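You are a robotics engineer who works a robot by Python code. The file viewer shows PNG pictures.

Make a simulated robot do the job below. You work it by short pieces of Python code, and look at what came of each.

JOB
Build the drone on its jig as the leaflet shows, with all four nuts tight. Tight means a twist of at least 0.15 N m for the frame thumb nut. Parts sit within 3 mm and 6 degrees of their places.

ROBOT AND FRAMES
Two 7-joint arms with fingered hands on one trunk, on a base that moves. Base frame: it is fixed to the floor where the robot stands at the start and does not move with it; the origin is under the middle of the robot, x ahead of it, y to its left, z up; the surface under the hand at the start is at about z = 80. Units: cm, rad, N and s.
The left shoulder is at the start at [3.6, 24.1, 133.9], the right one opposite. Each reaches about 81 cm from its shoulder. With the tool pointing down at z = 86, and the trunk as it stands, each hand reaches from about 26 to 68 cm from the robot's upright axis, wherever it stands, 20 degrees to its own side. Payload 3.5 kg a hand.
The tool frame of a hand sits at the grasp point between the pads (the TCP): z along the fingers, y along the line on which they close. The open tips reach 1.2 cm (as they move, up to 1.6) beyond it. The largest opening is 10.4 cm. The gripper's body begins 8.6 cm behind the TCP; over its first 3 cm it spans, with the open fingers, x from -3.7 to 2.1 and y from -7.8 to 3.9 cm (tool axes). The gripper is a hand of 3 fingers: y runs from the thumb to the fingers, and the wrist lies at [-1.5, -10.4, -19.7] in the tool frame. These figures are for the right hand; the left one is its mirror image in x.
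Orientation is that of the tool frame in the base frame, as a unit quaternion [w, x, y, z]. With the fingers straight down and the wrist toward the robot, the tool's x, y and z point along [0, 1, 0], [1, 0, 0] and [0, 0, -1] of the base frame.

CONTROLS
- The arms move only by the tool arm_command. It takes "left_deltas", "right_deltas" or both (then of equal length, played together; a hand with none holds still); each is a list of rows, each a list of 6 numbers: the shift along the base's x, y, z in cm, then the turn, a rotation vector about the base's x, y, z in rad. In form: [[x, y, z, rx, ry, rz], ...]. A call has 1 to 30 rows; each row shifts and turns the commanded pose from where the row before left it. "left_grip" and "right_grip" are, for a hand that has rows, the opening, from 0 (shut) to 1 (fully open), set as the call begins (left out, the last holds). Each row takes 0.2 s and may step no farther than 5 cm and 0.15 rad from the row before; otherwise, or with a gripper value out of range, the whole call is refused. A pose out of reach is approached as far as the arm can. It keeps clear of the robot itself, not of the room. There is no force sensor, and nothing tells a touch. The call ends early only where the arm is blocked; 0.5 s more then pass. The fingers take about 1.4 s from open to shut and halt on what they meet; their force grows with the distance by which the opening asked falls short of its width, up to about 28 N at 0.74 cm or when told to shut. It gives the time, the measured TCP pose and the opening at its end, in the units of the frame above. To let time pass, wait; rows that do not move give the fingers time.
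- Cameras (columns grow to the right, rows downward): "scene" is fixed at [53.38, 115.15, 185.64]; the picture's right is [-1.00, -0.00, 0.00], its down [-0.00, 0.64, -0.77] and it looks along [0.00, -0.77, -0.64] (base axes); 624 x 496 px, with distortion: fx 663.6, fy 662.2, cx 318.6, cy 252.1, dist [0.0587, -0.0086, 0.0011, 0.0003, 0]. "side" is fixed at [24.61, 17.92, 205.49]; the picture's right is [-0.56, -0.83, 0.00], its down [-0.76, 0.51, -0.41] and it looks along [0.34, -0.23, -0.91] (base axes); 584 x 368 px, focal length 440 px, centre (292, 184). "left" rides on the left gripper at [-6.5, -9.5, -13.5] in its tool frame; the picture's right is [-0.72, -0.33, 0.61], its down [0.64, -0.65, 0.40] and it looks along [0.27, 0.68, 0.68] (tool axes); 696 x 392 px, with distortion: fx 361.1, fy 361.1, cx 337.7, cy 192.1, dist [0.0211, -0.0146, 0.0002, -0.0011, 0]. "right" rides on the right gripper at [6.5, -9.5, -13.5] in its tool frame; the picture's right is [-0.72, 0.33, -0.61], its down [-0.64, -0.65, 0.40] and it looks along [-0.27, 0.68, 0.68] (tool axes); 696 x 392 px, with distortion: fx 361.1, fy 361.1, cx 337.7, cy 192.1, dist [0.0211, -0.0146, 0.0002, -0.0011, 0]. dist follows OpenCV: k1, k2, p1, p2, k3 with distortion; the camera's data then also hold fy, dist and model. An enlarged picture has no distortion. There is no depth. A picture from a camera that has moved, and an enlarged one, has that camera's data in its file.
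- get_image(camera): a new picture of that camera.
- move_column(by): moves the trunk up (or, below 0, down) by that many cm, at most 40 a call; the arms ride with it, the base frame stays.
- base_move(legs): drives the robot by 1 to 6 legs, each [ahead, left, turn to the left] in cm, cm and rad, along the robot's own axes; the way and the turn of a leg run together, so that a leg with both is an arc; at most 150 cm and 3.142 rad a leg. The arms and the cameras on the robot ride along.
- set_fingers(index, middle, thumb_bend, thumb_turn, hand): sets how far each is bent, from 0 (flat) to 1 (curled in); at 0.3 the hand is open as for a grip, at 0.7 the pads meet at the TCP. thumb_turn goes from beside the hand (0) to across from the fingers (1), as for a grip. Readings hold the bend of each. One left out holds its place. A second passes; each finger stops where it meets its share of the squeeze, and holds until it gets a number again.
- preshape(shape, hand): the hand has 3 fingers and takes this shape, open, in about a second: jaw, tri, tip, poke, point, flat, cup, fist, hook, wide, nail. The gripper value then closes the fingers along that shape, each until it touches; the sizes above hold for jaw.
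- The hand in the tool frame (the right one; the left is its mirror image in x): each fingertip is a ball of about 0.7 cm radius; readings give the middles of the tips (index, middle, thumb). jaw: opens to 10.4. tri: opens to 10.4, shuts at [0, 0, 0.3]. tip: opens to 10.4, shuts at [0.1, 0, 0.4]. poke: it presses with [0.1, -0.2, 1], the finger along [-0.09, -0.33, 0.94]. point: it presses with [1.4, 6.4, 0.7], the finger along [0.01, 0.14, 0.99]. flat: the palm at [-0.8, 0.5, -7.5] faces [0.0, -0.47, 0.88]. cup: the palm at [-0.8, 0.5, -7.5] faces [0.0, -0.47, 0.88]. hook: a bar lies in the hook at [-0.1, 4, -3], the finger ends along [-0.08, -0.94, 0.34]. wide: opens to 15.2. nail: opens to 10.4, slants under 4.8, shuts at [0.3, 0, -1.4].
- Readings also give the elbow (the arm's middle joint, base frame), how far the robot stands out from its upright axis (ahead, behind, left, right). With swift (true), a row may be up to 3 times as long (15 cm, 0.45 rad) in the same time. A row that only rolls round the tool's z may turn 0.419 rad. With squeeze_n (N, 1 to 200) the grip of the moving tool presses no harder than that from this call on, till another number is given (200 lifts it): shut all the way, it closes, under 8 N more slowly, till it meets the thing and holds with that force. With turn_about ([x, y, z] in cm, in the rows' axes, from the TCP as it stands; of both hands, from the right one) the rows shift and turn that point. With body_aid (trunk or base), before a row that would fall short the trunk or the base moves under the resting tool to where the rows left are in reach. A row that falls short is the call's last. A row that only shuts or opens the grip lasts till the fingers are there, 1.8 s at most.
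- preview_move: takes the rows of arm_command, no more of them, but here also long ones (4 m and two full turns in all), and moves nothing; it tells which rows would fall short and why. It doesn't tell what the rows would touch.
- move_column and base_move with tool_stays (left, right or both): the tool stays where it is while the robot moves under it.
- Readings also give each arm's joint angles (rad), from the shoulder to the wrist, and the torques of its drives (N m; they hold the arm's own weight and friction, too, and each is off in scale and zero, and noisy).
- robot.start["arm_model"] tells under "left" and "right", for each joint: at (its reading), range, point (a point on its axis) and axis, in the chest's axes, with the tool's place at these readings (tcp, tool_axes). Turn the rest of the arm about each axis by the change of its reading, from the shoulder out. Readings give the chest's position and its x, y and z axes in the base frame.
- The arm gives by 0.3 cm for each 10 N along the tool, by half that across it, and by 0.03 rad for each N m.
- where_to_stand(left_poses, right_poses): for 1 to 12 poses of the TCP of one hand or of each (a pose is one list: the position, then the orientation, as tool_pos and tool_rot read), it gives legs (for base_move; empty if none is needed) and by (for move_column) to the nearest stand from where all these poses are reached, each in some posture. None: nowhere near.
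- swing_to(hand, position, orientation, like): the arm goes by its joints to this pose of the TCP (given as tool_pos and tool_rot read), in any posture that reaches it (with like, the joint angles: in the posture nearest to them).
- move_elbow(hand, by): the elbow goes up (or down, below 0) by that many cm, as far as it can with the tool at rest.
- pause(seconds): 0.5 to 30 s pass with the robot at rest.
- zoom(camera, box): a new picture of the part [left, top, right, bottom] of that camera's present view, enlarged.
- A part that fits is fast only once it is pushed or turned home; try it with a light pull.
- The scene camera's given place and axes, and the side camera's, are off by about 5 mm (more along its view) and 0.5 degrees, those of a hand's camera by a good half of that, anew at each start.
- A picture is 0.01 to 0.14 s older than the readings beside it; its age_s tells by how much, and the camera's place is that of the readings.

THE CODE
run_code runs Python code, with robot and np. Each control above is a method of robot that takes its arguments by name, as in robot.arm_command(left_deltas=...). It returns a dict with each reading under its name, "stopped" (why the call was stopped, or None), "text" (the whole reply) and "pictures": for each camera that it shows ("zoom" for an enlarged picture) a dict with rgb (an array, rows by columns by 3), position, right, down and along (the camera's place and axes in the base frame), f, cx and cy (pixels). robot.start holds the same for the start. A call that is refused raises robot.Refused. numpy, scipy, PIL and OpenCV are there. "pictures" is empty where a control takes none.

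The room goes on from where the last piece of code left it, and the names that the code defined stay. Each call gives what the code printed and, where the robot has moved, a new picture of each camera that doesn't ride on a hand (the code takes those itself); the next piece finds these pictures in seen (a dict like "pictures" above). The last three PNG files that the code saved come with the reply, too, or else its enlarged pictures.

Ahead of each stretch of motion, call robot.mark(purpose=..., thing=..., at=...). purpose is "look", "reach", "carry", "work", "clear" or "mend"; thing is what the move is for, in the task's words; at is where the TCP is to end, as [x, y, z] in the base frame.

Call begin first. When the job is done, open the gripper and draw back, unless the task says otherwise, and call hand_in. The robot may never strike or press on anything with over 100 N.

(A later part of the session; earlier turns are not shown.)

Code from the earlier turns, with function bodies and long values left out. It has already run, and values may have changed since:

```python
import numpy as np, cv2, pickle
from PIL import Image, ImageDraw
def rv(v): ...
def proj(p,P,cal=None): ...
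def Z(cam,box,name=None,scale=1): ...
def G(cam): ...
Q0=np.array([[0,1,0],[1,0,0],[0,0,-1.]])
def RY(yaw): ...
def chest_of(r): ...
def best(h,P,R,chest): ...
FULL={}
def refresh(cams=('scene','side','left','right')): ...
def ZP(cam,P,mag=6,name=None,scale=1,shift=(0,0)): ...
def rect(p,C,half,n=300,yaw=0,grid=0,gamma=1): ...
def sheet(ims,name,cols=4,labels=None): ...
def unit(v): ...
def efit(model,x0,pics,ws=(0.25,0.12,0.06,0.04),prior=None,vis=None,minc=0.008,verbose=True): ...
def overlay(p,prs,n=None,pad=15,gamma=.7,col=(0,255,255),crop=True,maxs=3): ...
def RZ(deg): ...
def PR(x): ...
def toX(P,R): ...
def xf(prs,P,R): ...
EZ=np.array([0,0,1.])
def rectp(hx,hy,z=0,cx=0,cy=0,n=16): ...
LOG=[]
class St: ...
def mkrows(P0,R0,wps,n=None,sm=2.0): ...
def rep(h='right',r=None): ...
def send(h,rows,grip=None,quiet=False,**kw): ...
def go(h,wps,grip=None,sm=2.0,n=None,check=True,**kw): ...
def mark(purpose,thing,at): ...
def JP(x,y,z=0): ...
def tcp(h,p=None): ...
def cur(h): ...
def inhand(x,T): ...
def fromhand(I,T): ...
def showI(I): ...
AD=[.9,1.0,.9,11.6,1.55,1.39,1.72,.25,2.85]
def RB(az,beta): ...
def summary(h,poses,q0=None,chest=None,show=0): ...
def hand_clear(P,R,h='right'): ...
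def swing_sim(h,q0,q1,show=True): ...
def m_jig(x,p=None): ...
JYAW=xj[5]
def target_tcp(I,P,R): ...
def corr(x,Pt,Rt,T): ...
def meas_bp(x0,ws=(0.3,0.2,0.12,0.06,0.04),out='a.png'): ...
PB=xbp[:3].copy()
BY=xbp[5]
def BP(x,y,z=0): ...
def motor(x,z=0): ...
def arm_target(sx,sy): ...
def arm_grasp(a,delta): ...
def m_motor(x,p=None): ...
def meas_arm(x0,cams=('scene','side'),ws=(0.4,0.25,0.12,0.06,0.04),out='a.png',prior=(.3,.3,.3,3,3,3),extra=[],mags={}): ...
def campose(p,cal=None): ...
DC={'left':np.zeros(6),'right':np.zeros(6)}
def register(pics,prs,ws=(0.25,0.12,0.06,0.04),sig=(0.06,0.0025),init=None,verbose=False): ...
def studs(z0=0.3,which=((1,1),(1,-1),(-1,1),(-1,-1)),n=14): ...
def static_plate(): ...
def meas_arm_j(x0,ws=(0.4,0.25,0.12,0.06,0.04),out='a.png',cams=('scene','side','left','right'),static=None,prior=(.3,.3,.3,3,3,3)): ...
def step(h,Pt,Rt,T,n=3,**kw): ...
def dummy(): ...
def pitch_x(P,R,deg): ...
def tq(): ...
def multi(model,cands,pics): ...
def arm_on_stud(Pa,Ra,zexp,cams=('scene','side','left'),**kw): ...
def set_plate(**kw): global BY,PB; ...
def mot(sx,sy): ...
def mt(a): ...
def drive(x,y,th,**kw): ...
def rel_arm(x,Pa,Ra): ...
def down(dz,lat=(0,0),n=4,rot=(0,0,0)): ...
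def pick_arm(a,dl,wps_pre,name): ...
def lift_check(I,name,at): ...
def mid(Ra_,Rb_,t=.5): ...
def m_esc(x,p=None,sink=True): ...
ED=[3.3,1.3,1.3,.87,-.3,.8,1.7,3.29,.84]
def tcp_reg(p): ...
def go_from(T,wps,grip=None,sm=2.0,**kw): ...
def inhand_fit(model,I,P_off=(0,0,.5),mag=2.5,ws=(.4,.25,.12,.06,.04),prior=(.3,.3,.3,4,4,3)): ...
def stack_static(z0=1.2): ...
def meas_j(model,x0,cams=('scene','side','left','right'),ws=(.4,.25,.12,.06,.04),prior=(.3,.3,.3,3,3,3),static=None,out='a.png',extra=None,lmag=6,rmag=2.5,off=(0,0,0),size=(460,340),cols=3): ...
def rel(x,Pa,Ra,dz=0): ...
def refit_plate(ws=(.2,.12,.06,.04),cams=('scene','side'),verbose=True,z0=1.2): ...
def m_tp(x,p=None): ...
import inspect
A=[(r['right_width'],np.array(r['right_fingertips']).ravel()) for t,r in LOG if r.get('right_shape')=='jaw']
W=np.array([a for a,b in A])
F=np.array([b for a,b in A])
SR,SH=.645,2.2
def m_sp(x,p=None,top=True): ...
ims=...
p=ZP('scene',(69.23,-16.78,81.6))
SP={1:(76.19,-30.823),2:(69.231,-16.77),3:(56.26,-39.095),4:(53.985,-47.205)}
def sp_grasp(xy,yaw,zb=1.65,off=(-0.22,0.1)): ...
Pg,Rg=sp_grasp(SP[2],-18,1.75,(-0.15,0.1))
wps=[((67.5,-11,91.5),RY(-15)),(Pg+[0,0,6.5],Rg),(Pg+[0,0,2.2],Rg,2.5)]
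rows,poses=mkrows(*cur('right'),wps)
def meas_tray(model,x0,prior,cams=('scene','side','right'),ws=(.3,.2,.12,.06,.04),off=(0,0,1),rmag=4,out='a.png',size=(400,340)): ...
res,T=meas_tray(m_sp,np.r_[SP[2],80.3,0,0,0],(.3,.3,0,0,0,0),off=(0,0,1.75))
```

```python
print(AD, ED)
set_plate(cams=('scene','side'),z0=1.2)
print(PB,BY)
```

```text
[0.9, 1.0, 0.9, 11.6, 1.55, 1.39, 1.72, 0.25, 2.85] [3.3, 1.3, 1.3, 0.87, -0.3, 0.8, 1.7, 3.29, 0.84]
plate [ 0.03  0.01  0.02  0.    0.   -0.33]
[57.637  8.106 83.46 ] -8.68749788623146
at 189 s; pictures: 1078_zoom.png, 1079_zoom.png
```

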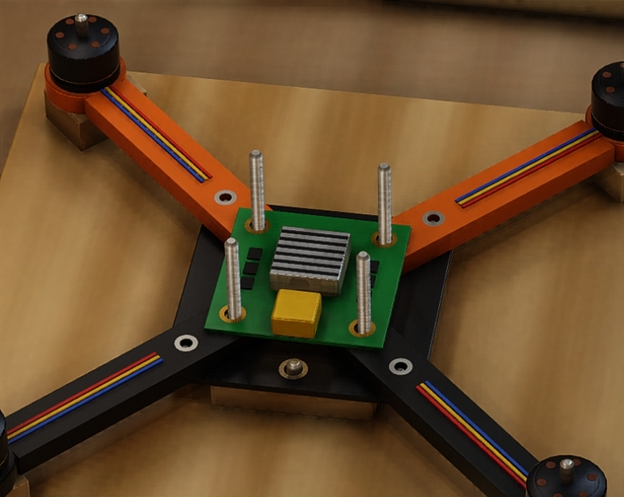

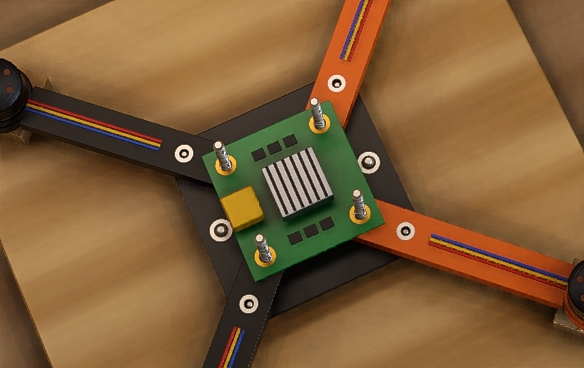

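```python
def motors(cams=('scene','side'),out='b.png',which=((1,-1),(1,1),(-1,-1),(-1,1))):
    refresh(cams); ims=[]; o={}
    for s in which:
        a=15/np.sqrt(2); Pi=JP(s[0]*a,s[1]*a,0); Pb=BP(s[0]*a,s[1]*a,0); x0=np.r_[Pi[:2],84.36,0,0,0]; pics=[ZP(c,x0[:3]+[0,0,1.5]) for c in cams]
        x=efit(m_motor,x0,pics,ws=(.35,.2,.12,.06,.04),prior=[.4,.4,.05,0,0,0],verbose=False); o[s]=x[:3]
        t=RZ(JYAW)@np.array([-s[1],s[0],0])/np.sqrt(2); rad=RZ(JYAW)@np.array([s[0],s[1],0])/np.sqrt(2)
        print(s,x[:3].round(2),'vs jig: ccw %.2f radial %.2f | vs plate: ccw %.2f radial %.2f'%((x[:3]-Pi)@t,(x[:3]-Pi)@rad,(x[:3]-Pb)@t,(x[:3]-Pb)@rad))
        ims+=[overlay(p,m_motor(x),(250,250),pad=25) for p in pics]
    sheet(ims,out,4); return o
MOT=motors()
Pg,Rg=sp_grasp((69.235,-16.80),-18,1.75,(-0.17,0.1))
r=step('right',Pg,Rg,T,n=4)
res,T=meas_tray(m_sp,np.r_[SP[2],80.3,0,0,0],(.3,.3,0,0,0,0),off=(0,0,1.75),cams=('scene','right'))
print(St.r['right_fingertips'])
```

```text
(1, -1) [66.73 -3.82 84.35] vs jig: ccw 0.21 radial 0.00 | vs plate: ccw 0.27 radial -0.00
(1, 1) [69.46 17.25 84.36] vs jig: ccw 0.27 radial -0.03 | vs plate: ccw 0.36 radial -0.05
(-1, -1) [45.6  -0.88 84.36] vs jig: ccw 0.03 radial -0.01 | vs plate: ccw 0.11 radial 0.02
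(-1, 1) [48.58 20.09 84.35] vs jig: ccw 0.09 radial 0.02 | vs plate: ccw 0.20 radial 0.03
r t=190.5 [ 69.13 -16.68  82.43] tilt/yaw [  0.32  -0.05 -18.07] w 2.45 q [ 1.35  1.12 -1.7   1.65  0.65 -1.09  1.66] elb [ 43. -35. 114.] clr 24 
fit [ 69.232 -16.756  80.3     0.      0.      0.   ] sd [0.01  0.016 0.    0.    0.    0.   ] ['scene 58/70']
fit [ 69.179 -16.738  80.3     0.      0.      0.   ] sd [0.006 0.006 0.    0.    0.    0.   ] ['right 42/70']
tcp [ 69.13  -16.648  82.295] [  0.31   0.02 -18.02]
scene in tool [-0.07  0.13  0.24]
right in tool [-0.07  0.07  0.24]
[[0.61, 1.78, 0.44], [-1.04, 1.87, 0.38], [0.05, -1.86, 0.3]]
at 191 s; pictures: scene, side, b.png, a.png
```

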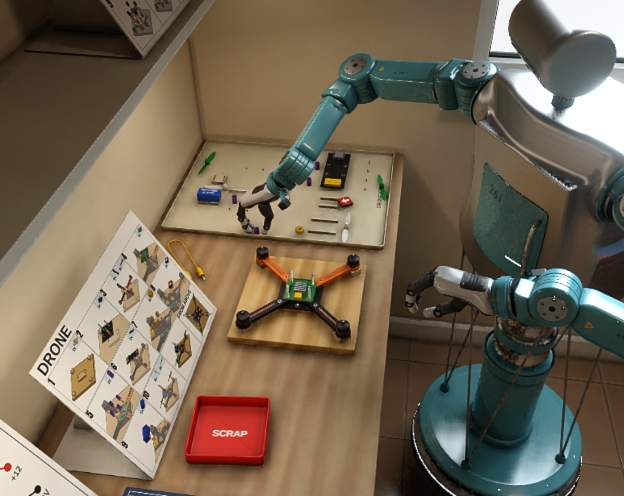

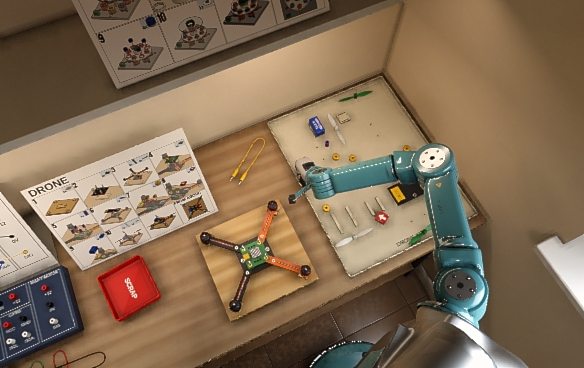

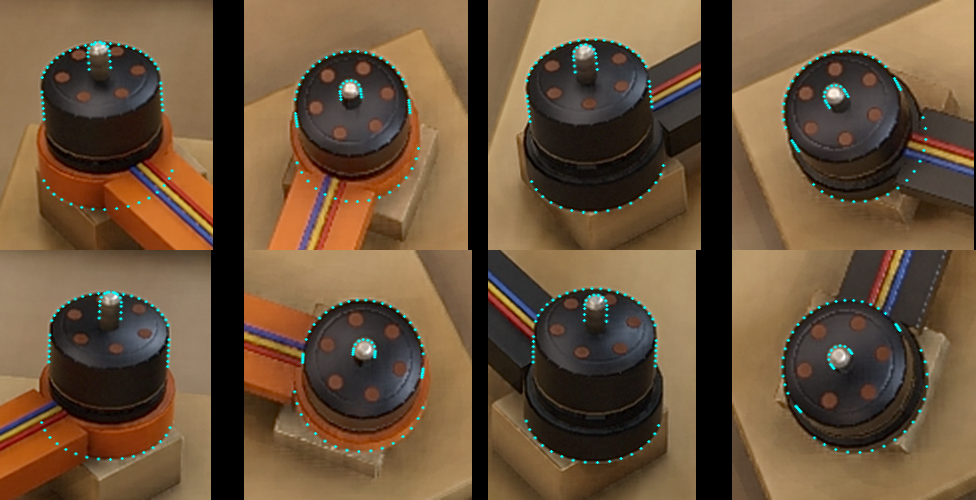

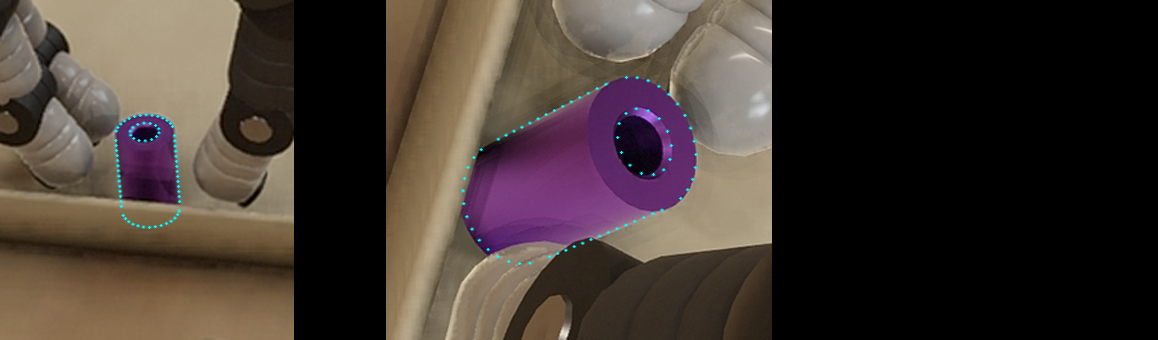

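```python
Z0=[0.]*6
mark('reach','spacer',cur('right')[0])
r=send('right',[Z0]*4,grip=0,squeeze_n=8); print(r['right_fingertips'],r['right_bend'])
refresh(('scene','right')); T=tcp('right',FULL['right']); x0=np.r_[SP[2],80.3,0,0,0]
pics=[ZP('scene',x0[:3]+[0,0,1.2]),ZP('right',x0[:3]+[0,0,1.2],4)]
x=efit(m_sp,x0,pics,ws=(.3,.2,.12,.06,.04),prior=[.3,.3,.1,5,5,0]); I=inhand(x,T); showI(I)
sheet([overlay(p,m_sp(x),(500,400),pad=80) for p in pics],'a.png',2)
```

```text
r t=192.1 [ 69.12 -16.72  82.44] tilt/yaw [  0.32  -0.05 -18.07] w 0.72 q [ 1.35  1.12 -1.7   1.65  0.65 -1.09  1.66] elb [ 43. -35. 114.] clr 24 
[[0.67, 1.0, 0.44], [-1.12, 0.69, 0.32], [-0.09, -1.27, 0.17]] [0.67, 0.7, 0.66, 1.0]
fit [ 69.031 -16.736  80.288   1.716   3.983   0.   ] sd [0.016 0.016 0.023 0.588 0.549 0.   ] ['scene 30/70', 'right 46/70']
at 192 s; pictures: scene, side, a.png
```

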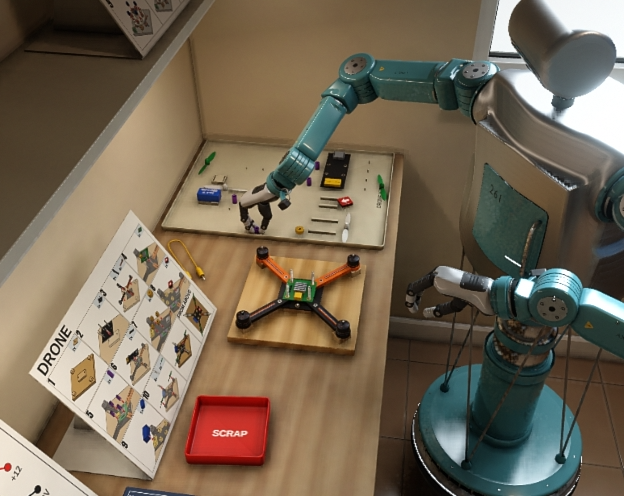

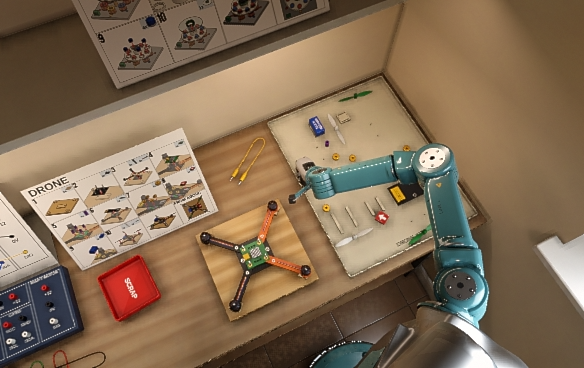

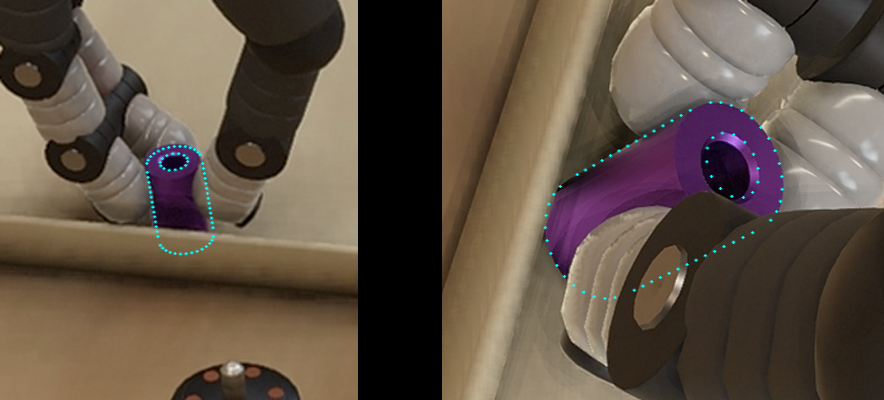

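```python
def stud(sx,sy,z=4.83): return BP(2.4*sx,2.4*sy,z)
mark('carry','spacer',stud(1,-1,7))
P0,R0=cur('right'); r=go('right',[(P0+[0,-0.1,3.0],R0,1.2)],check=False); print(r['right_fingertips'])
def sp_inhand(I,cams=('scene','right'),out='a.png',prior=(.3,.3,.2,5,5,0)):
    refresh(cams); T=tcp('right',FULL['right']); x0=fromhand(I,T)
    pics=[ZP(c,x0[:3]+[0,0,1.2],4 if c=='right' else 6) for c in cams]
    x=efit(m_sp,x0,pics,ws=(.3,.2,.12,.06,.04),prior=list(prior)); I=inhand(x,T); print('in hand',I[0].round(2),'axis',I[1][:,2].round(3))
    sheet([overlay(p,m_sp(x),(450,400),pad=60) for p in pics],out,3); return I,x,T
I,x,T=sp_inhand(I)
```

```text
r t=193.4 [ 69.01 -16.54  85.25] tilt/yaw [  0.32  -0.05 -18.07] w 0.72 q [ 1.4   1.16 -1.67  1.72  0.69 -1.15  1.61] elb [ 43. -36. 115.] clr 23 
[[0.67, 1.0, 0.44], [-1.12, 0.69, 0.32], [-0.09, -1.27, 0.17]]
fit [ 68.954 -16.866  83.24   -2.222   1.164  -0.02 ] sd [0.012 0.019 0.018 0.589 0.456 0.   ] ['scene 31/70', 'right 39/70']
in hand [-0.16  0.    1.96] axis [ 0.047  0.007 -0.999]
at 193 s; pictures: scene, side, a.png
```

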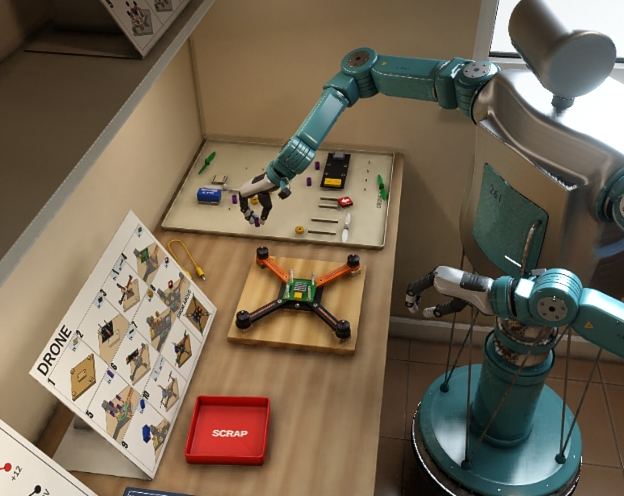

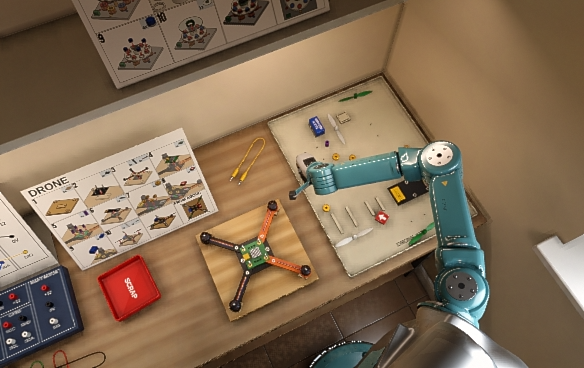

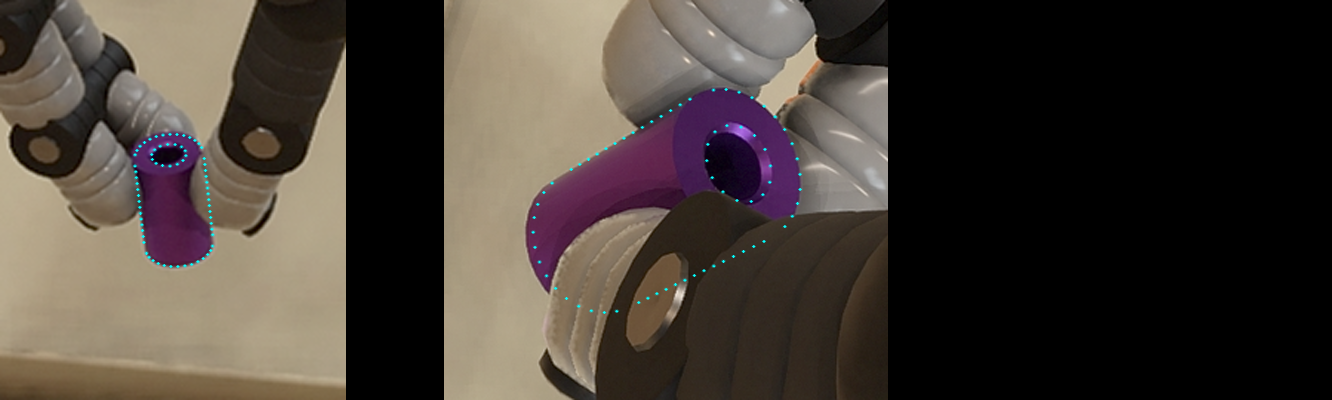

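```python
def colmask(p,kind):
    k='_m'+kind
    if k not in p:
        a=cv2.GaussianBlur(p['rgb'].astype(np.float32),(0,0),1.2)+4; r,g,b=a[...,0],a[...,1],a[...,2]
        p[k]={'purple':lambda:(b>1.3*g)&(r>1.3*g),'gold':lambda:(r>2.6*b)&(g>1.5*b)&(r>1.15*g),'green':lambda:(g>1.4*r)&(g>1.2*b),
              'red':lambda:(r>2.2*g)&(r>2.2*b),'blue':lambda:(b>1.5*r)&(b>1.2*g)}[kind]()
    return p[k]
def vis_col(kind,cz,d=0.14):
    def vis(X,p,x):
        P,R=PR(x); C=P+R@[0,0,cz]; u=proj(p,X); c=proj(p,C); sc=p['f']/np.linalg.norm(C-p['position']); q=(u+unit(c-u)*d*sc).astype(int)
        m=colmask(p,kind); H,W=m.shape; return m[np.clip(q[:,1],0,H-1),np.clip(q[:,0],0,W-1)]
    return vis
def jfit(model,x0,pics,prior,free=('right',),sig=.08,vis=None,ws=(.3,.2,.12,.06,.04),verbose=True):
    """common pose, plus an own shift for the cameras in free"""
    n=len(x0); fr=[c for c in free if any(p['cam']==c for p in pics)]
    def sub(y,p):
        x=y[:n].copy()
        if p['cam'] in fr: i=n+3*fr.index(p['cam']); x[:3]+=y[i:i+3]
        return x
    y=efit(lambda y,p:model(sub(y,p),p),np.r_[x0,np.zeros(3*len(fr))],pics,ws=ws,prior=list(prior)+[sig]*3*len(fr),vis=None if vis is None else (lambda X,p,y:vis(X,p,sub(y,p))),verbose=verbose)
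    return y[:n],[sub(y,p) for p in pics]
def m_sp(x,p=None,top=True):
    P,R=PR(x); o=[('cyl',(0,0,.1),(0,0,SH-.1),SR,14),('near',(0,0,.02),EZ,SR-.005,14),('far',(0,0,SH-.02),EZ,SR-.005,14)]
    return xf(o,P,R)
VP=vis_col('purple',1.1)
def sp_inhand(I,cams=('scene','left','right'),out='a.png',prior=(.3,.3,.2,6,6,0)):
    refresh(cams); T=tcp('right',FULL['right']); x0=fromhand(I,T)
    pics=[ZP(c,x0[:3]+[0,0,1.2],4 if c=='right' else 6) for c in cams]
    x,xs=jfit(m_sp,x0,pics,prior,free=('right','left'),vis=VP); I=inhand(xs[-1],T); print('in hand',I[0].round(2),'axis',I[1][:,2].round(3))
    sheet([overlay(p,m_sp(xx),(450,400),pad=60) for p,xx in zip(pics,xs)],out,3); return I,x,T
I,x,T=sp_inhand(I)
def place_pose(I,P,yaw):
    """TCP pose with the part's axis upright, its origin at P, tool yaw about as given"""
    R=RY(yaw); a=R@I[1][:,2]; v=np.cross(a,EZ); R=rv(v/max(np.linalg.norm(v),1e-9)*np.arcsin(np.linalg.norm(v)))@R; return np.array(P)-R@I[0],R
Pt,Rt=place_pose(I,stud(1,-1)+[0,0,.7],37); print(Pt,toX(Pt,Rt@Q0.T))
wps=[(T[0]+[-1,2,6.5],RY(-10)),(Pt+[1.5,-3,2.0],mid(RY(-10),Rt,.9)),(Pt,Rt,2.5)]
rows,poses=mkrows(*cur('right'),wps); summary('right',poses); print(len(rows)); print(np.array([p for p,R in poses]).round(1))
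```

```text
fit [ 68.922 -16.77   83.317  -0.084   3.321  -0.02   -0.066   0.004  -0.032  -0.034   0.062  -0.079] sd [0.02  0.145 0.117 0.923 0.768 0.    0.057 0.124 0.108 0.164 0.208 0.14 ] ['scene 33/56', 'left 31/56', 'right 33/56']
in hand [-0.09 -0.12  1.91] axis [ 0.023  0.054 -0.998]
[59.634  5.418 90.907] [59.634  5.418 90.907  2.929 -1.68  37.   ]
minElbZ 116 roomElb 21.5 roomWr 19.9 chest 27.1 jm [1.4 1.3 0.9 0.5 2.1 0.8 1.4] err 0.000 maxstep 0.08 end [ 1.5   0.95 -1.66  1.97  0.76 -0.95  1.09] [ 46. -30. 116.]
11
[[ 68.8 -16.4  86.2]
 [ 68.4 -15.5  89. ]
 [ 67.5 -13.5  91.3]
 [ 66.4 -10.7  92. ]
 [ 65.2  -7.8  92.2]
 [ 64.   -4.8  92.4]
 [ 62.8  -1.8  92.6]
 [ 61.7   1.1  92.7]
 [ 60.6   3.5  92.1]
 [ 59.9   4.9  91.2]
 [ 59.6   5.4  90.9]]
at 193 s; pictures: a.png
```

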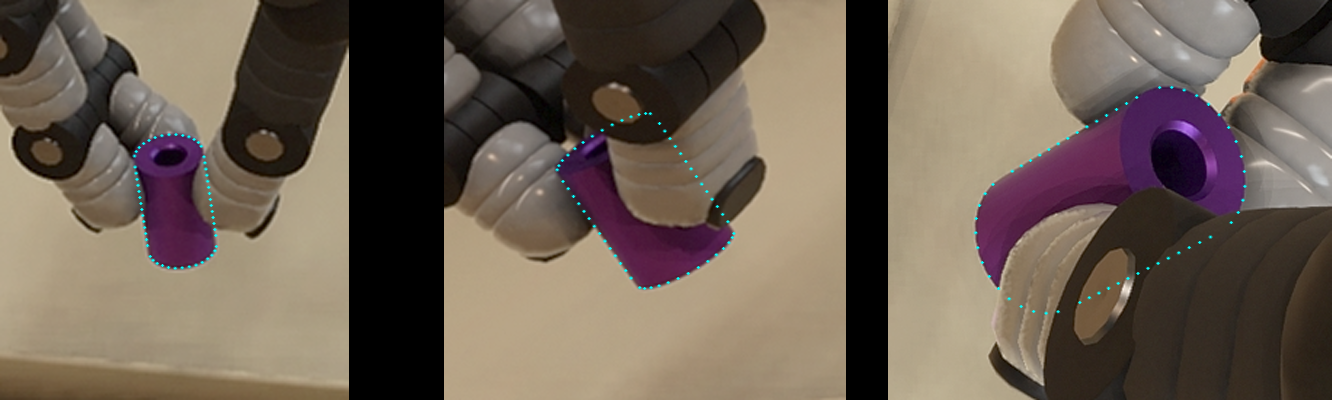

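```python
refresh(('scene','side')); pics=[ZP(c,PB+[0,0,2]) for c in('scene','side')]
XE=efit(m_esc,np.r_[PB[:2],84.55,0,0,BY],pics,ws=(.2,.12,.06,.04),prior=[.2,.2,.1,0,0,2])
ON={}   # stud -> height (above the plate) from which it is bare
def stack_static(z0=1.2):
    o=[]
    for s in((1,1),(1,-1),(-1,1),(-1,-1)):
        o+=studs(ON.get(s,z0),(s,))
        if s in ON and ON[s]<3.5: o+=[('cyl',BP(2.4*s[0],2.4*s[1],1.3),BP(2.4*s[0],2.4*s[1],3.1),SR,6)]
    return o+xf(rectp(4.8,4.8),PB,RZ(BY))+m_esc(XE)
def meas_on(model,x0,vis=None,cams=('scene','left','right'),prior=(.3,.3,.3,3,3,0),off=(0,0,.3),static=None,out='a.png',ws=(.3,.2,.12,.06,.04),rmag=3,extra=None,refC=None,size=(450,400)):
    refresh(cams); C=np.array(x0[:3])+off; pics=[]; static=static or stack_static(); refC=PB+[0,0,2.5] if refC is None else refC
    for c in cams:
        p=ZP(c,C,rmag if c=='right' else 6)
        if c in DC:
            ref=ZP(c,refC,4 if c=='left' else 2); DC[c]=register([ref,p],static,ws=(.3,.2,.12,.06,.04),sig=(.08,.0025))
        pics.append(p)
    x=efit(model,x0,pics,ws=ws,prior=list(prior),vis=vis); meas_on.pics=pics
    if out: sheet([overlay(p,model(x,p)+(extra or []),size,pad=40) for p in pics],out,3)
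    return x,(tcp_reg(pics[-1]) if cams[-1]=='right' else None)
S=(1,-1); Pt,Rt=place_pose(I,stud(*S)+[0,0,.7],37)
mark('carry','spacer',Pt-[0,0,4])
wps=[(T[0]+[-1,2,6.5],RY(-10)),(Pt+[1.5,-3,2.0],mid(RY(-10),Rt,.9)),(Pt,Rt,2.5)]
r=go_from(T,wps)
x,T=meas_on(m_sp,fromhand(I,tcp('right')),VP,extra=studs(3.5,(S,)))
print('off',(x[:3]-stud(*S)).round(3)); I=inhand(x,T); print(I[0].round(2),I[1][:,2].round(3))
```

```text
fit [57.699  8.105 84.583  0.     0.    -9.223] sd [0.004 0.006 0.008 0.    0.    0.072] ['scene 209/240', 'side 189/240']
r t=196.1 [59.64  5.59 90.98] tilt/yaw [ 3.02 -1.64 36.77] w 0.72 q [ 1.51  0.95 -1.66  1.97  0.76 -0.96  1.09] elb [ 47. -30. 116.] clr 29 
fit [59.675  5.497 89.002  0.107 -0.742 54.829] sd [0.018 0.01  0.008 0.449 0.717 0.   ] ['scene 24/56', 'left 26/56', 'right 27/56']
off [0.027 0.127 0.712]
[-0.13 -0.06  1.97] [ 0.031  0.043 -0.999]
at 196 s; pictures: scene, side, a.png
```

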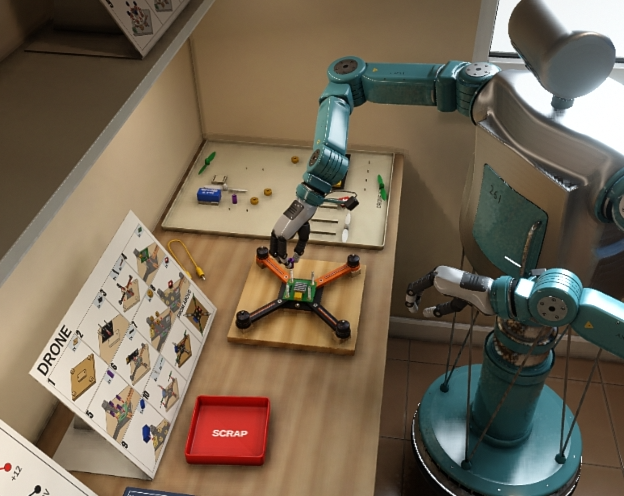

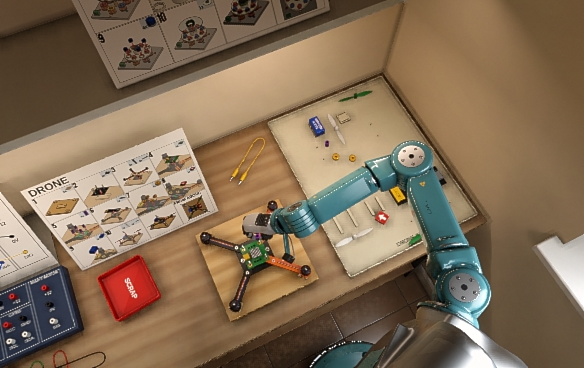

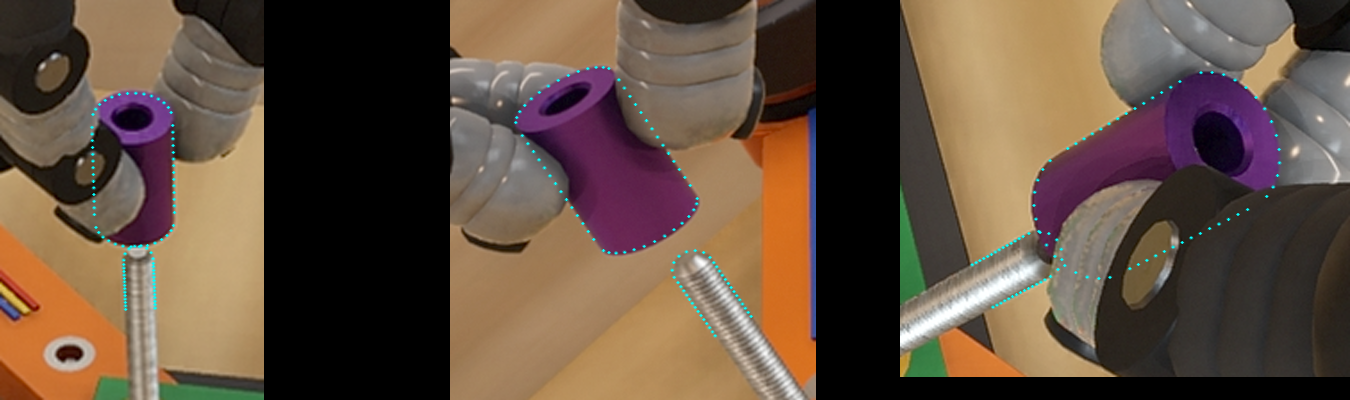

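```python
b=x[:3]-stud(*S)
r=down(1.1,-b[:2],5)
ON[S]=1.2
def sp_check(S,I):
    x,T=meas_on(m_sp,fromhand(I,tcp('right')),VP,extra=studs(3.0,(S,)))
    I=inhand(x,T); b=x[:3]-stud(*S); print('off',b.round(3),'tilt',x[3:5].round(1),'inhand',I[0].round(2),I[1][:,2].round(3)); return x,T,I,b
ON.pop(S)
x,T,I2,b=sp_check(S,I)
```

```text
r t=197.5 [59.64  5.35 89.85] tilt/yaw [ 3.02 -1.64 36.77] w 0.72 q [ 1.5   0.94 -1.69  1.96  0.73 -0.93  1.12] elb [ 46. -30. 115.] clr 29 
fit [59.615  5.308 87.877  0.233 -0.017 54.924] sd [0.015 0.009 0.01  0.411 0.605 0.   ] ['scene 26/56', 'left 26/56', 'right 33/56']
off [-0.032 -0.063 -0.413] tilt [ 0.2 -0. ] inhand [-0.12 -0.05  1.99] [ 0.023  0.05  -0.998]
at 197 s; pictures: scene, side, a.png
```

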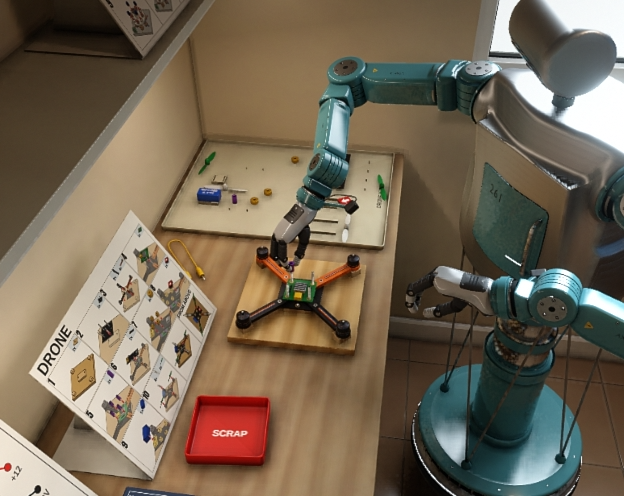

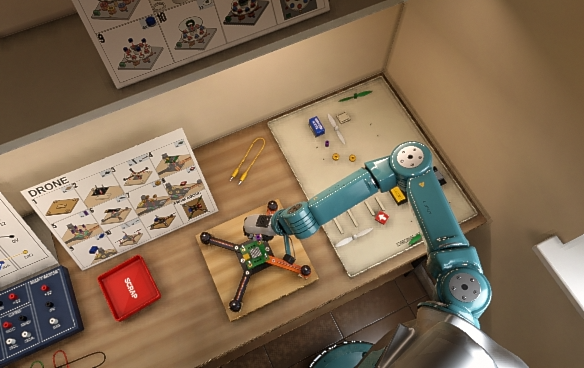

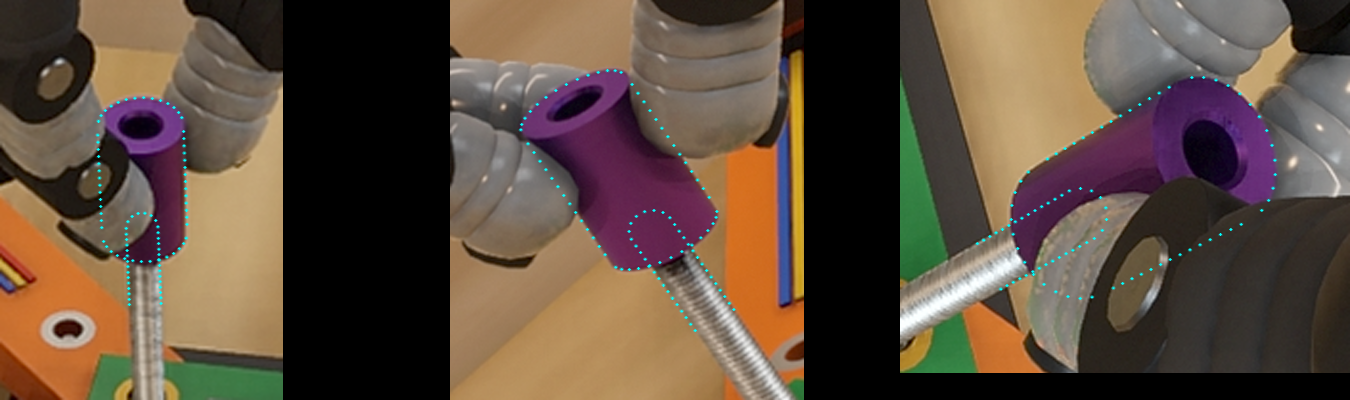

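```python
dz=x[2]-84.57-0.2
r=down(dz,(0.02,0.04),5)
x,T,I2,b=sp_check(S,I2)
def plan_pick_sp(k,yaw,P0,R0):
    Pg,Rg=sp_grasp(SP[k],yaw,1.62,(-0.2,0.05)); d=unit(np.r_[(Pg-P0)[:2],0]); up=np.r_[P0[:2],91.0]
    return [(up,R0,2.5),(up+d*5+[0,0,1.2],mid(R0,Rg,.1)),(Pg+[0,0,7.5]-d*4,mid(R0,Rg,.95)),(Pg+[0,0,3],Rg,3.5),(Pg,Rg,1.8)],Pg,Rg
for k,yaw in((3,37),(3,20),(4,-60),(1,-65)):
    wps,Pg,Rg=plan_pick_sp(k,yaw,*cur('right')); rows,poses=mkrows(*cur('right'),wps); print(k,yaw,len(rows)); summary('right',poses)
```

```text
r t=198.9 [59.57  5.37 86.7 ] tilt/yaw [ 3.07 -1.54 36.61] w 0.71 q [ 1.42  0.92 -1.7   1.91  0.64 -0.88  1.15] elb [ 46. -29. 114.] clr 28 
fit [59.641  5.309 84.69   0.217 -0.341 55.024] sd [0.015 0.01  0.011 0.426 0.698 0.   ] ['scene 22/56', 'left 23/56', 'right 22/56']
off [-0.007 -0.062 -3.6  ] tilt [ 0.2 -0.3] inhand [-0.1  -0.07  1.95] [ 0.025  0.047 -0.999]
3 37 17
minElbZ 114 roomElb 8.5 roomWr 12.8 chest 27.3 jm [1.2 0.6 0.4 0.4 0.6 1.1 1.9] err 0.000 maxstep 0.27 end [ 1.72  1.85 -2.2   1.56  2.27 -0.47 -1.05] [ 26. -47. 118.]
3 20 17
minElbZ 114 roomElb 8.5 roomWr 15.0 chest 27.3 jm [1.4 0.6 0.6 0.3 1.1 1.1 1.9] err 0.000 maxstep 0.18 end [ 1.42  1.85 -2.01  1.71  1.76 -0.21 -0.26] [ 26. -47. 120.]
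4 -60 20
minElbZ 114 roomElb 9.0 roomWr 16.0 chest 25.5 jm [1.5 0.7 0.6 0.2 2.1 0.8 1. ] err 0.000 maxstep 0.10 end [ 1.35  1.79 -1.94  1.83  0.66 -1.02  2.03] [ 28. -46. 120.]
1 -65 21
minElbZ 112 roomElb 23.0 roomWr 16.0 chest 27.4 jm [1.4 1.3 0.9 0.5 2.  0.6 1.2] err 0.000 maxstep 0.14 end [ 1.33  0.92 -1.59  0.89  0.91 -1.25  1.79] [ 46. -29. 112.]
at 199 s; pictures: scene, side, a.png
```

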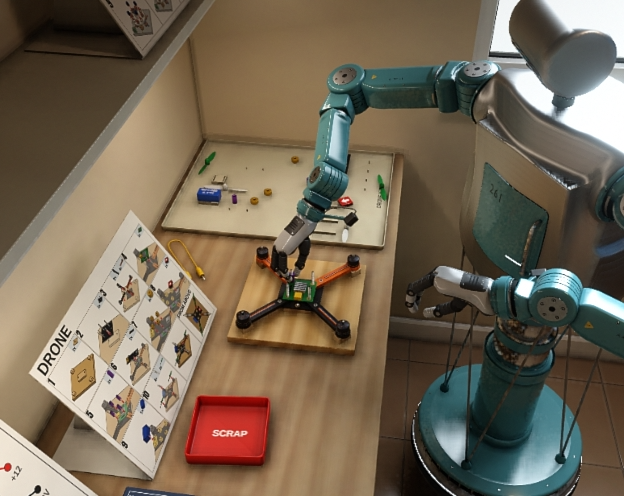

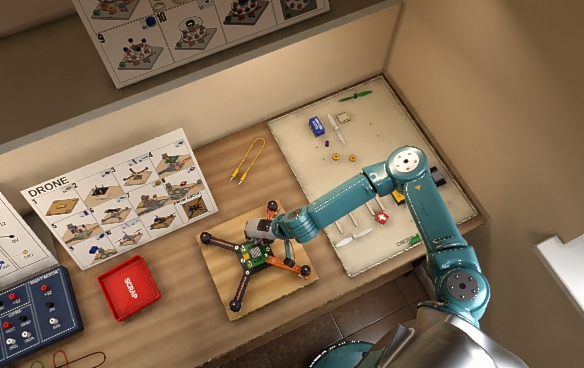

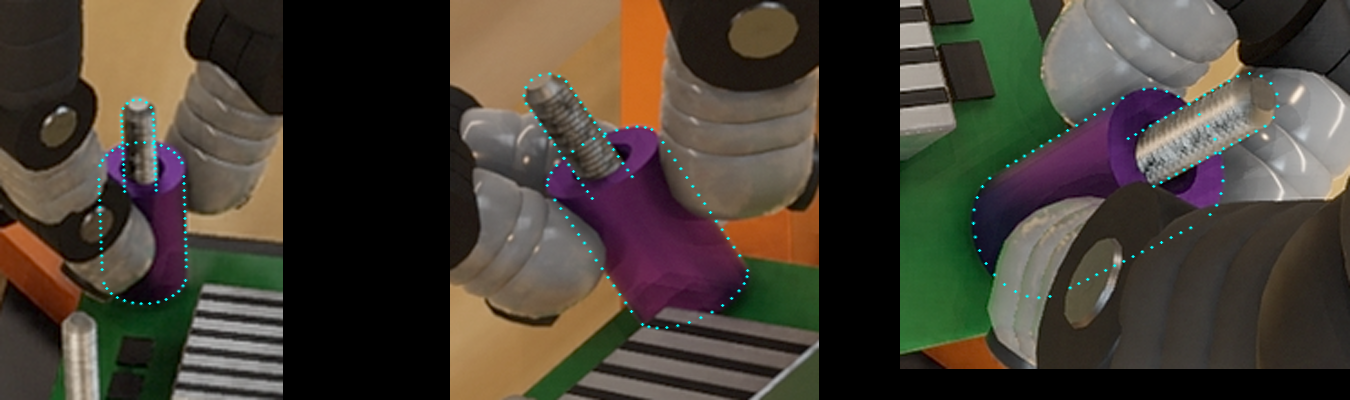

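```python
ON[S]=3.4
for k,yaw in((3,0),(3,-15),(3,-30)):
    wps,Pg,Rg=plan_pick_sp(k,yaw,*cur('right')); rows,poses=mkrows(*cur('right'),wps); print(k,yaw,len(rows)); summary('right',poses)
k=3; wps,Pg,Rg=plan_pick_sp(k,-15,*cur('right')); rows,poses=mkrows(*cur('right'),wps)
print(np.array([p for p,R in poses]).round(1))
print(robot.preview_move(right_deltas=rows)['text'][:200]); dummy()
```

```text
3 0 17
minElbZ 114 roomElb 8.5 roomWr 16.0 chest 27.2 jm [1.4 0.6 0.5 0.3 2.  1.  1.9] err 0.000 maxstep 0.12 end [ 1.47  1.87 -2.05  1.85  0.66 -0.38  1.09] [ 25. -47. 120.]
3 -15 17
minElbZ 114 roomElb 8.8 roomWr 16.0 chest 26.9 jm [1.4 0.7 0.6 0.3 2.1 1.  1.5] err 0.000 maxstep 0.12 end [ 1.42  1.83 -2.01  1.92  0.48 -0.61  1.52] [ 27. -47. 120.]
3 -30 17
minElbZ 114 roomElb 9.4 roomWr 16.0 chest 26.5 jm [1.5 0.7 0.6 0.2 2.1 0.9 1.2] err 0.000 maxstep 0.11 end [ 1.36  1.77 -1.94  1.95  0.48 -0.84  1.78] [ 28. -46. 120.]
[[ 59.6   5.2  87.3]
 [ 59.6   5.2  89.1]
 [ 59.4   3.7  91. ]
 [ 59.2   0.3  91.9]
 [ 58.9  -3.8  91.9]
 [ 58.6  -7.9  91.6]
 [ 58.3 -12.   91.4]
 [ 58.  -16.1  91.1]
 [ 57.7 -20.3  90.8]
 [ 57.4 -24.4  90.5]
 [ 57.  -28.5  90.2]
 [ 56.7 -32.5  89.8]
 [ 56.5 -35.7  88.5]
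 [ 56.3 -37.9  86.2]
 [ 56.3 -38.8  84.1]
 [ 56.3 -38.9  82.8]
 [ 56.3 -38.9  82.3]]
every row is in reach
right fingertips at the last pose, as now bent (base frame): [[57.4, -38.4, 82.0], [56.6, -39.9, 82.1], [55.2, -38.4, 82.1]]
at 199 s; pictures: scene, side, z.png
```

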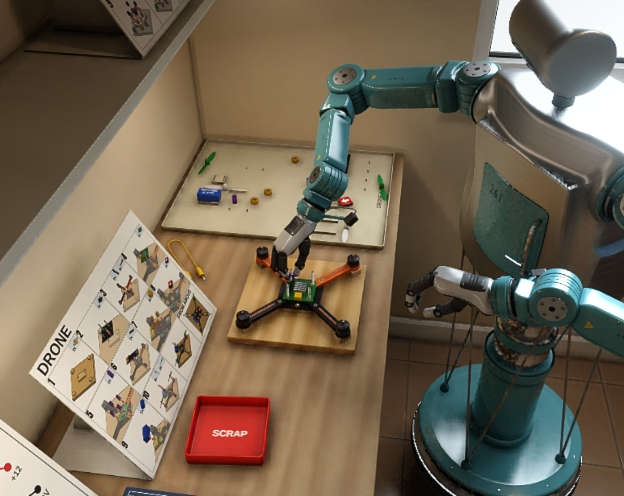

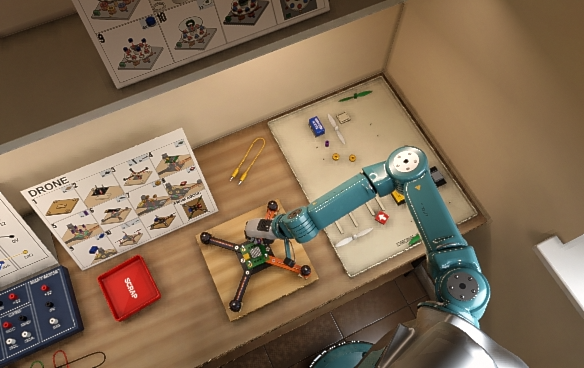

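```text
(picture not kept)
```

```python
def plan_pick_sp(k,yaw,P0,R0):
    Pg,Rg=sp_grasp(SP[k],yaw,1.62,(-0.2,0.05)); d=unit(np.r_[(Pg-P0)[:2],0]); up=np.r_[P0[:2],91.5]
    return [(up,R0,2.5),(up+d*5+[0,0,.8],mid(R0,Rg,.1)),(Pg+[0,0,7.5]-d*4,mid(R0,Rg,.95)),(Pg+[0,0,3.5],Rg,3.5),(Pg,Rg,1.5)],Pg,Rg
def release_and_reach(k,yaw):
    P0,R0=cur('right'); wps,Pg,Rg=plan_pick_sp(k,yaw,P0,R0)
    mark('clear','spacer',P0); send('right',[Z0],grip=2.3/10.4,quiet=True)
    mark('reach','spacer',Pg); rows,poses=mkrows(*cur('right'),wps); send('right',rows)
    return Pg,Rg
Pg,Rg=release_and_reach(3,-15)
def sp_tray(k):
    refresh(('scene','right')); T=tcp('right',FULL['right']); x0=np.r_[SP[k],80.3,0,0,0]; ims=[]
    for c in('scene','right'):
        p=ZP(c,x0[:3]+[0,0,1.2],4 if c=='right' else 6); x=efit(m_sp,x0,[p],ws=(.3,.2,.12,.06,.04),prior=[.3,.3 if c=='right' else .05,0,0,0,0],vis=VP,verbose=False)
        t=T[1].T@(x[:3]+[0,0,1.62]-T[0]); print(c,x[:2].round(2),'in tool',t.round(2)); ims.append(overlay(p,m_sp(x),(450,400),pad=80))
    p=ZP('scene',PB+[0,0,2]); ims.append(cv2.resize(p['rgb'],(500,400))); sheet(ims,'a.png',3); return x,T,t
x,T,t=sp_tray(3)
```

```text
r t=204.1 [ 56.38 -38.77  82.38] tilt/yaw [  0.07  -0.09 -14.79] w 2.31 q [ 1.41  1.84 -1.99  1.92  0.49 -0.61  1.5 ] elb [ 27. -47. 120.] clr 10 
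scene [ 56.27 -39.09] in tool [-0.31 -0.07  0.47]
right [ 56.34 -39.1 ] in tool [-0.29 -0.    0.47]
at 204 s; pictures: scene, side, a.png
```

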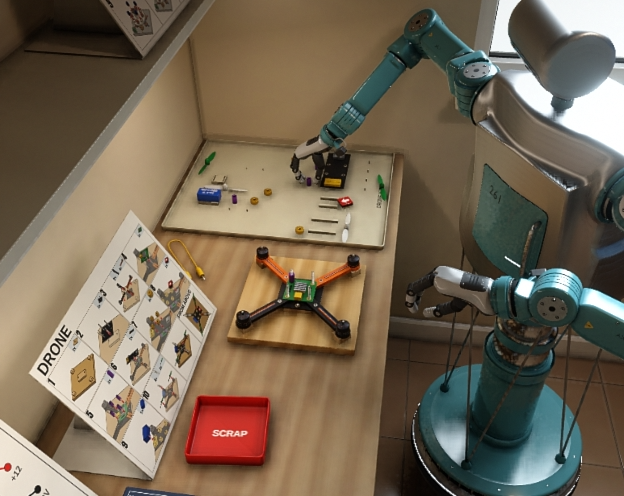

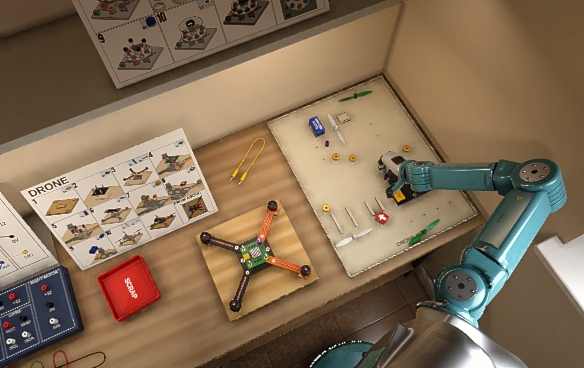

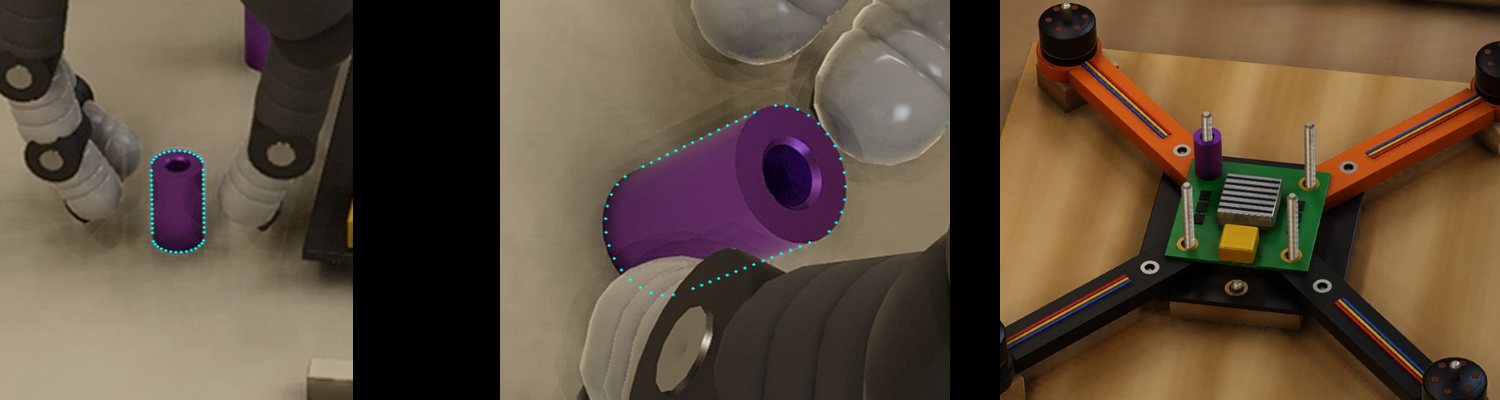

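```python
def sp_close(x):
    r=send('right',[Z0]*3,grip=0,squeeze_n=8,quiet=True); print(r['right_width'],r['right_fingertips'])
    T=tcp('right'); return sp_inhand(inhand(x,T),cams=('scene','right'))
I,x,T=sp_close(x)
set_plate(cams=('scene','side'),z0=3.4)
def sp_carry(I,S,T,do=True,h=.55):
    Pt,Rt=place_pose(I,stud(*S)+[0,0,h],37); d=unit(np.r_[(Pt-T[0])[:2],0])
    wps=[(T[0]+[0,0,2.5],T[1],2.),(T[0]+d*5+[0,0,9.5],mid(T[1],Rt,.1)),(Pt-d*4+[0,0,2.0],mid(T[1],Rt,.95)),(Pt+[0,0,.6]-d*.3,Rt,3),(Pt,Rt,1)]
    rows,poses=mkrows(T[0],T[1],wps); summary('right',poses)
    if do: mark('carry','spacer',Pt-[0,0,4]); send('right',rows)
    else: print(np.array([p for p,R in poses]).round(1))
S=(-1,-1); sp_carry(I,S,T,False)
```

```text
0.43 [[0.61, 0.77, 0.37], [-1.14, 0.98, 0.28], [-0.01, -0.99, 0.26]]
fit [ 56.296 -39.197  80.505 -11.972  -5.905   0.     -0.025  -0.009   0.04 ] sd [0.027 0.225 0.157 1.038 0.988 0.    0.134 0.143 0.136] ['scene 17/56', 'right 17/56']
in hand [-0.41 -0.04  1.84] axis [ 0.173 -0.152 -0.973]
plate [ 0.02 -0.03  0.02  0.    0.   -0.43]
minElbZ 114 roomElb 8.7 roomWr 16.6 chest 27.2 jm [1.5 0.6 0.6 0.3 1.8 0.9 1.5] err 0.000 maxstep 0.12 end [ 1.44  0.93 -1.52  1.95  1.08 -1.03  0.96] [ 46. -29. 114.]
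[[ 56.4 -38.8  82.9]
 [ 56.4 -38.5  84.6]
 [ 56.4 -37.   87.4]
 [ 56.3 -34.4  90.4]
 [ 56.2 -30.9  91.8]
 [ 56.1 -26.8  92. ]
 [ 55.9 -22.7  92.1]
 [ 55.8 -18.5  92.2]
 [ 55.7 -14.3  92.3]
 [ 55.6 -10.2  92.4]
 [ 55.5  -6.   92.5]
 [ 55.3  -1.8  92.6]
 [ 55.2   2.   92.4]
 [ 55.1   4.8  91.7]
 [ 55.1   6.1  90.9]
 [ 55.1   6.3  90.7]]
at 206 s; pictures: scene, side, a.png
```

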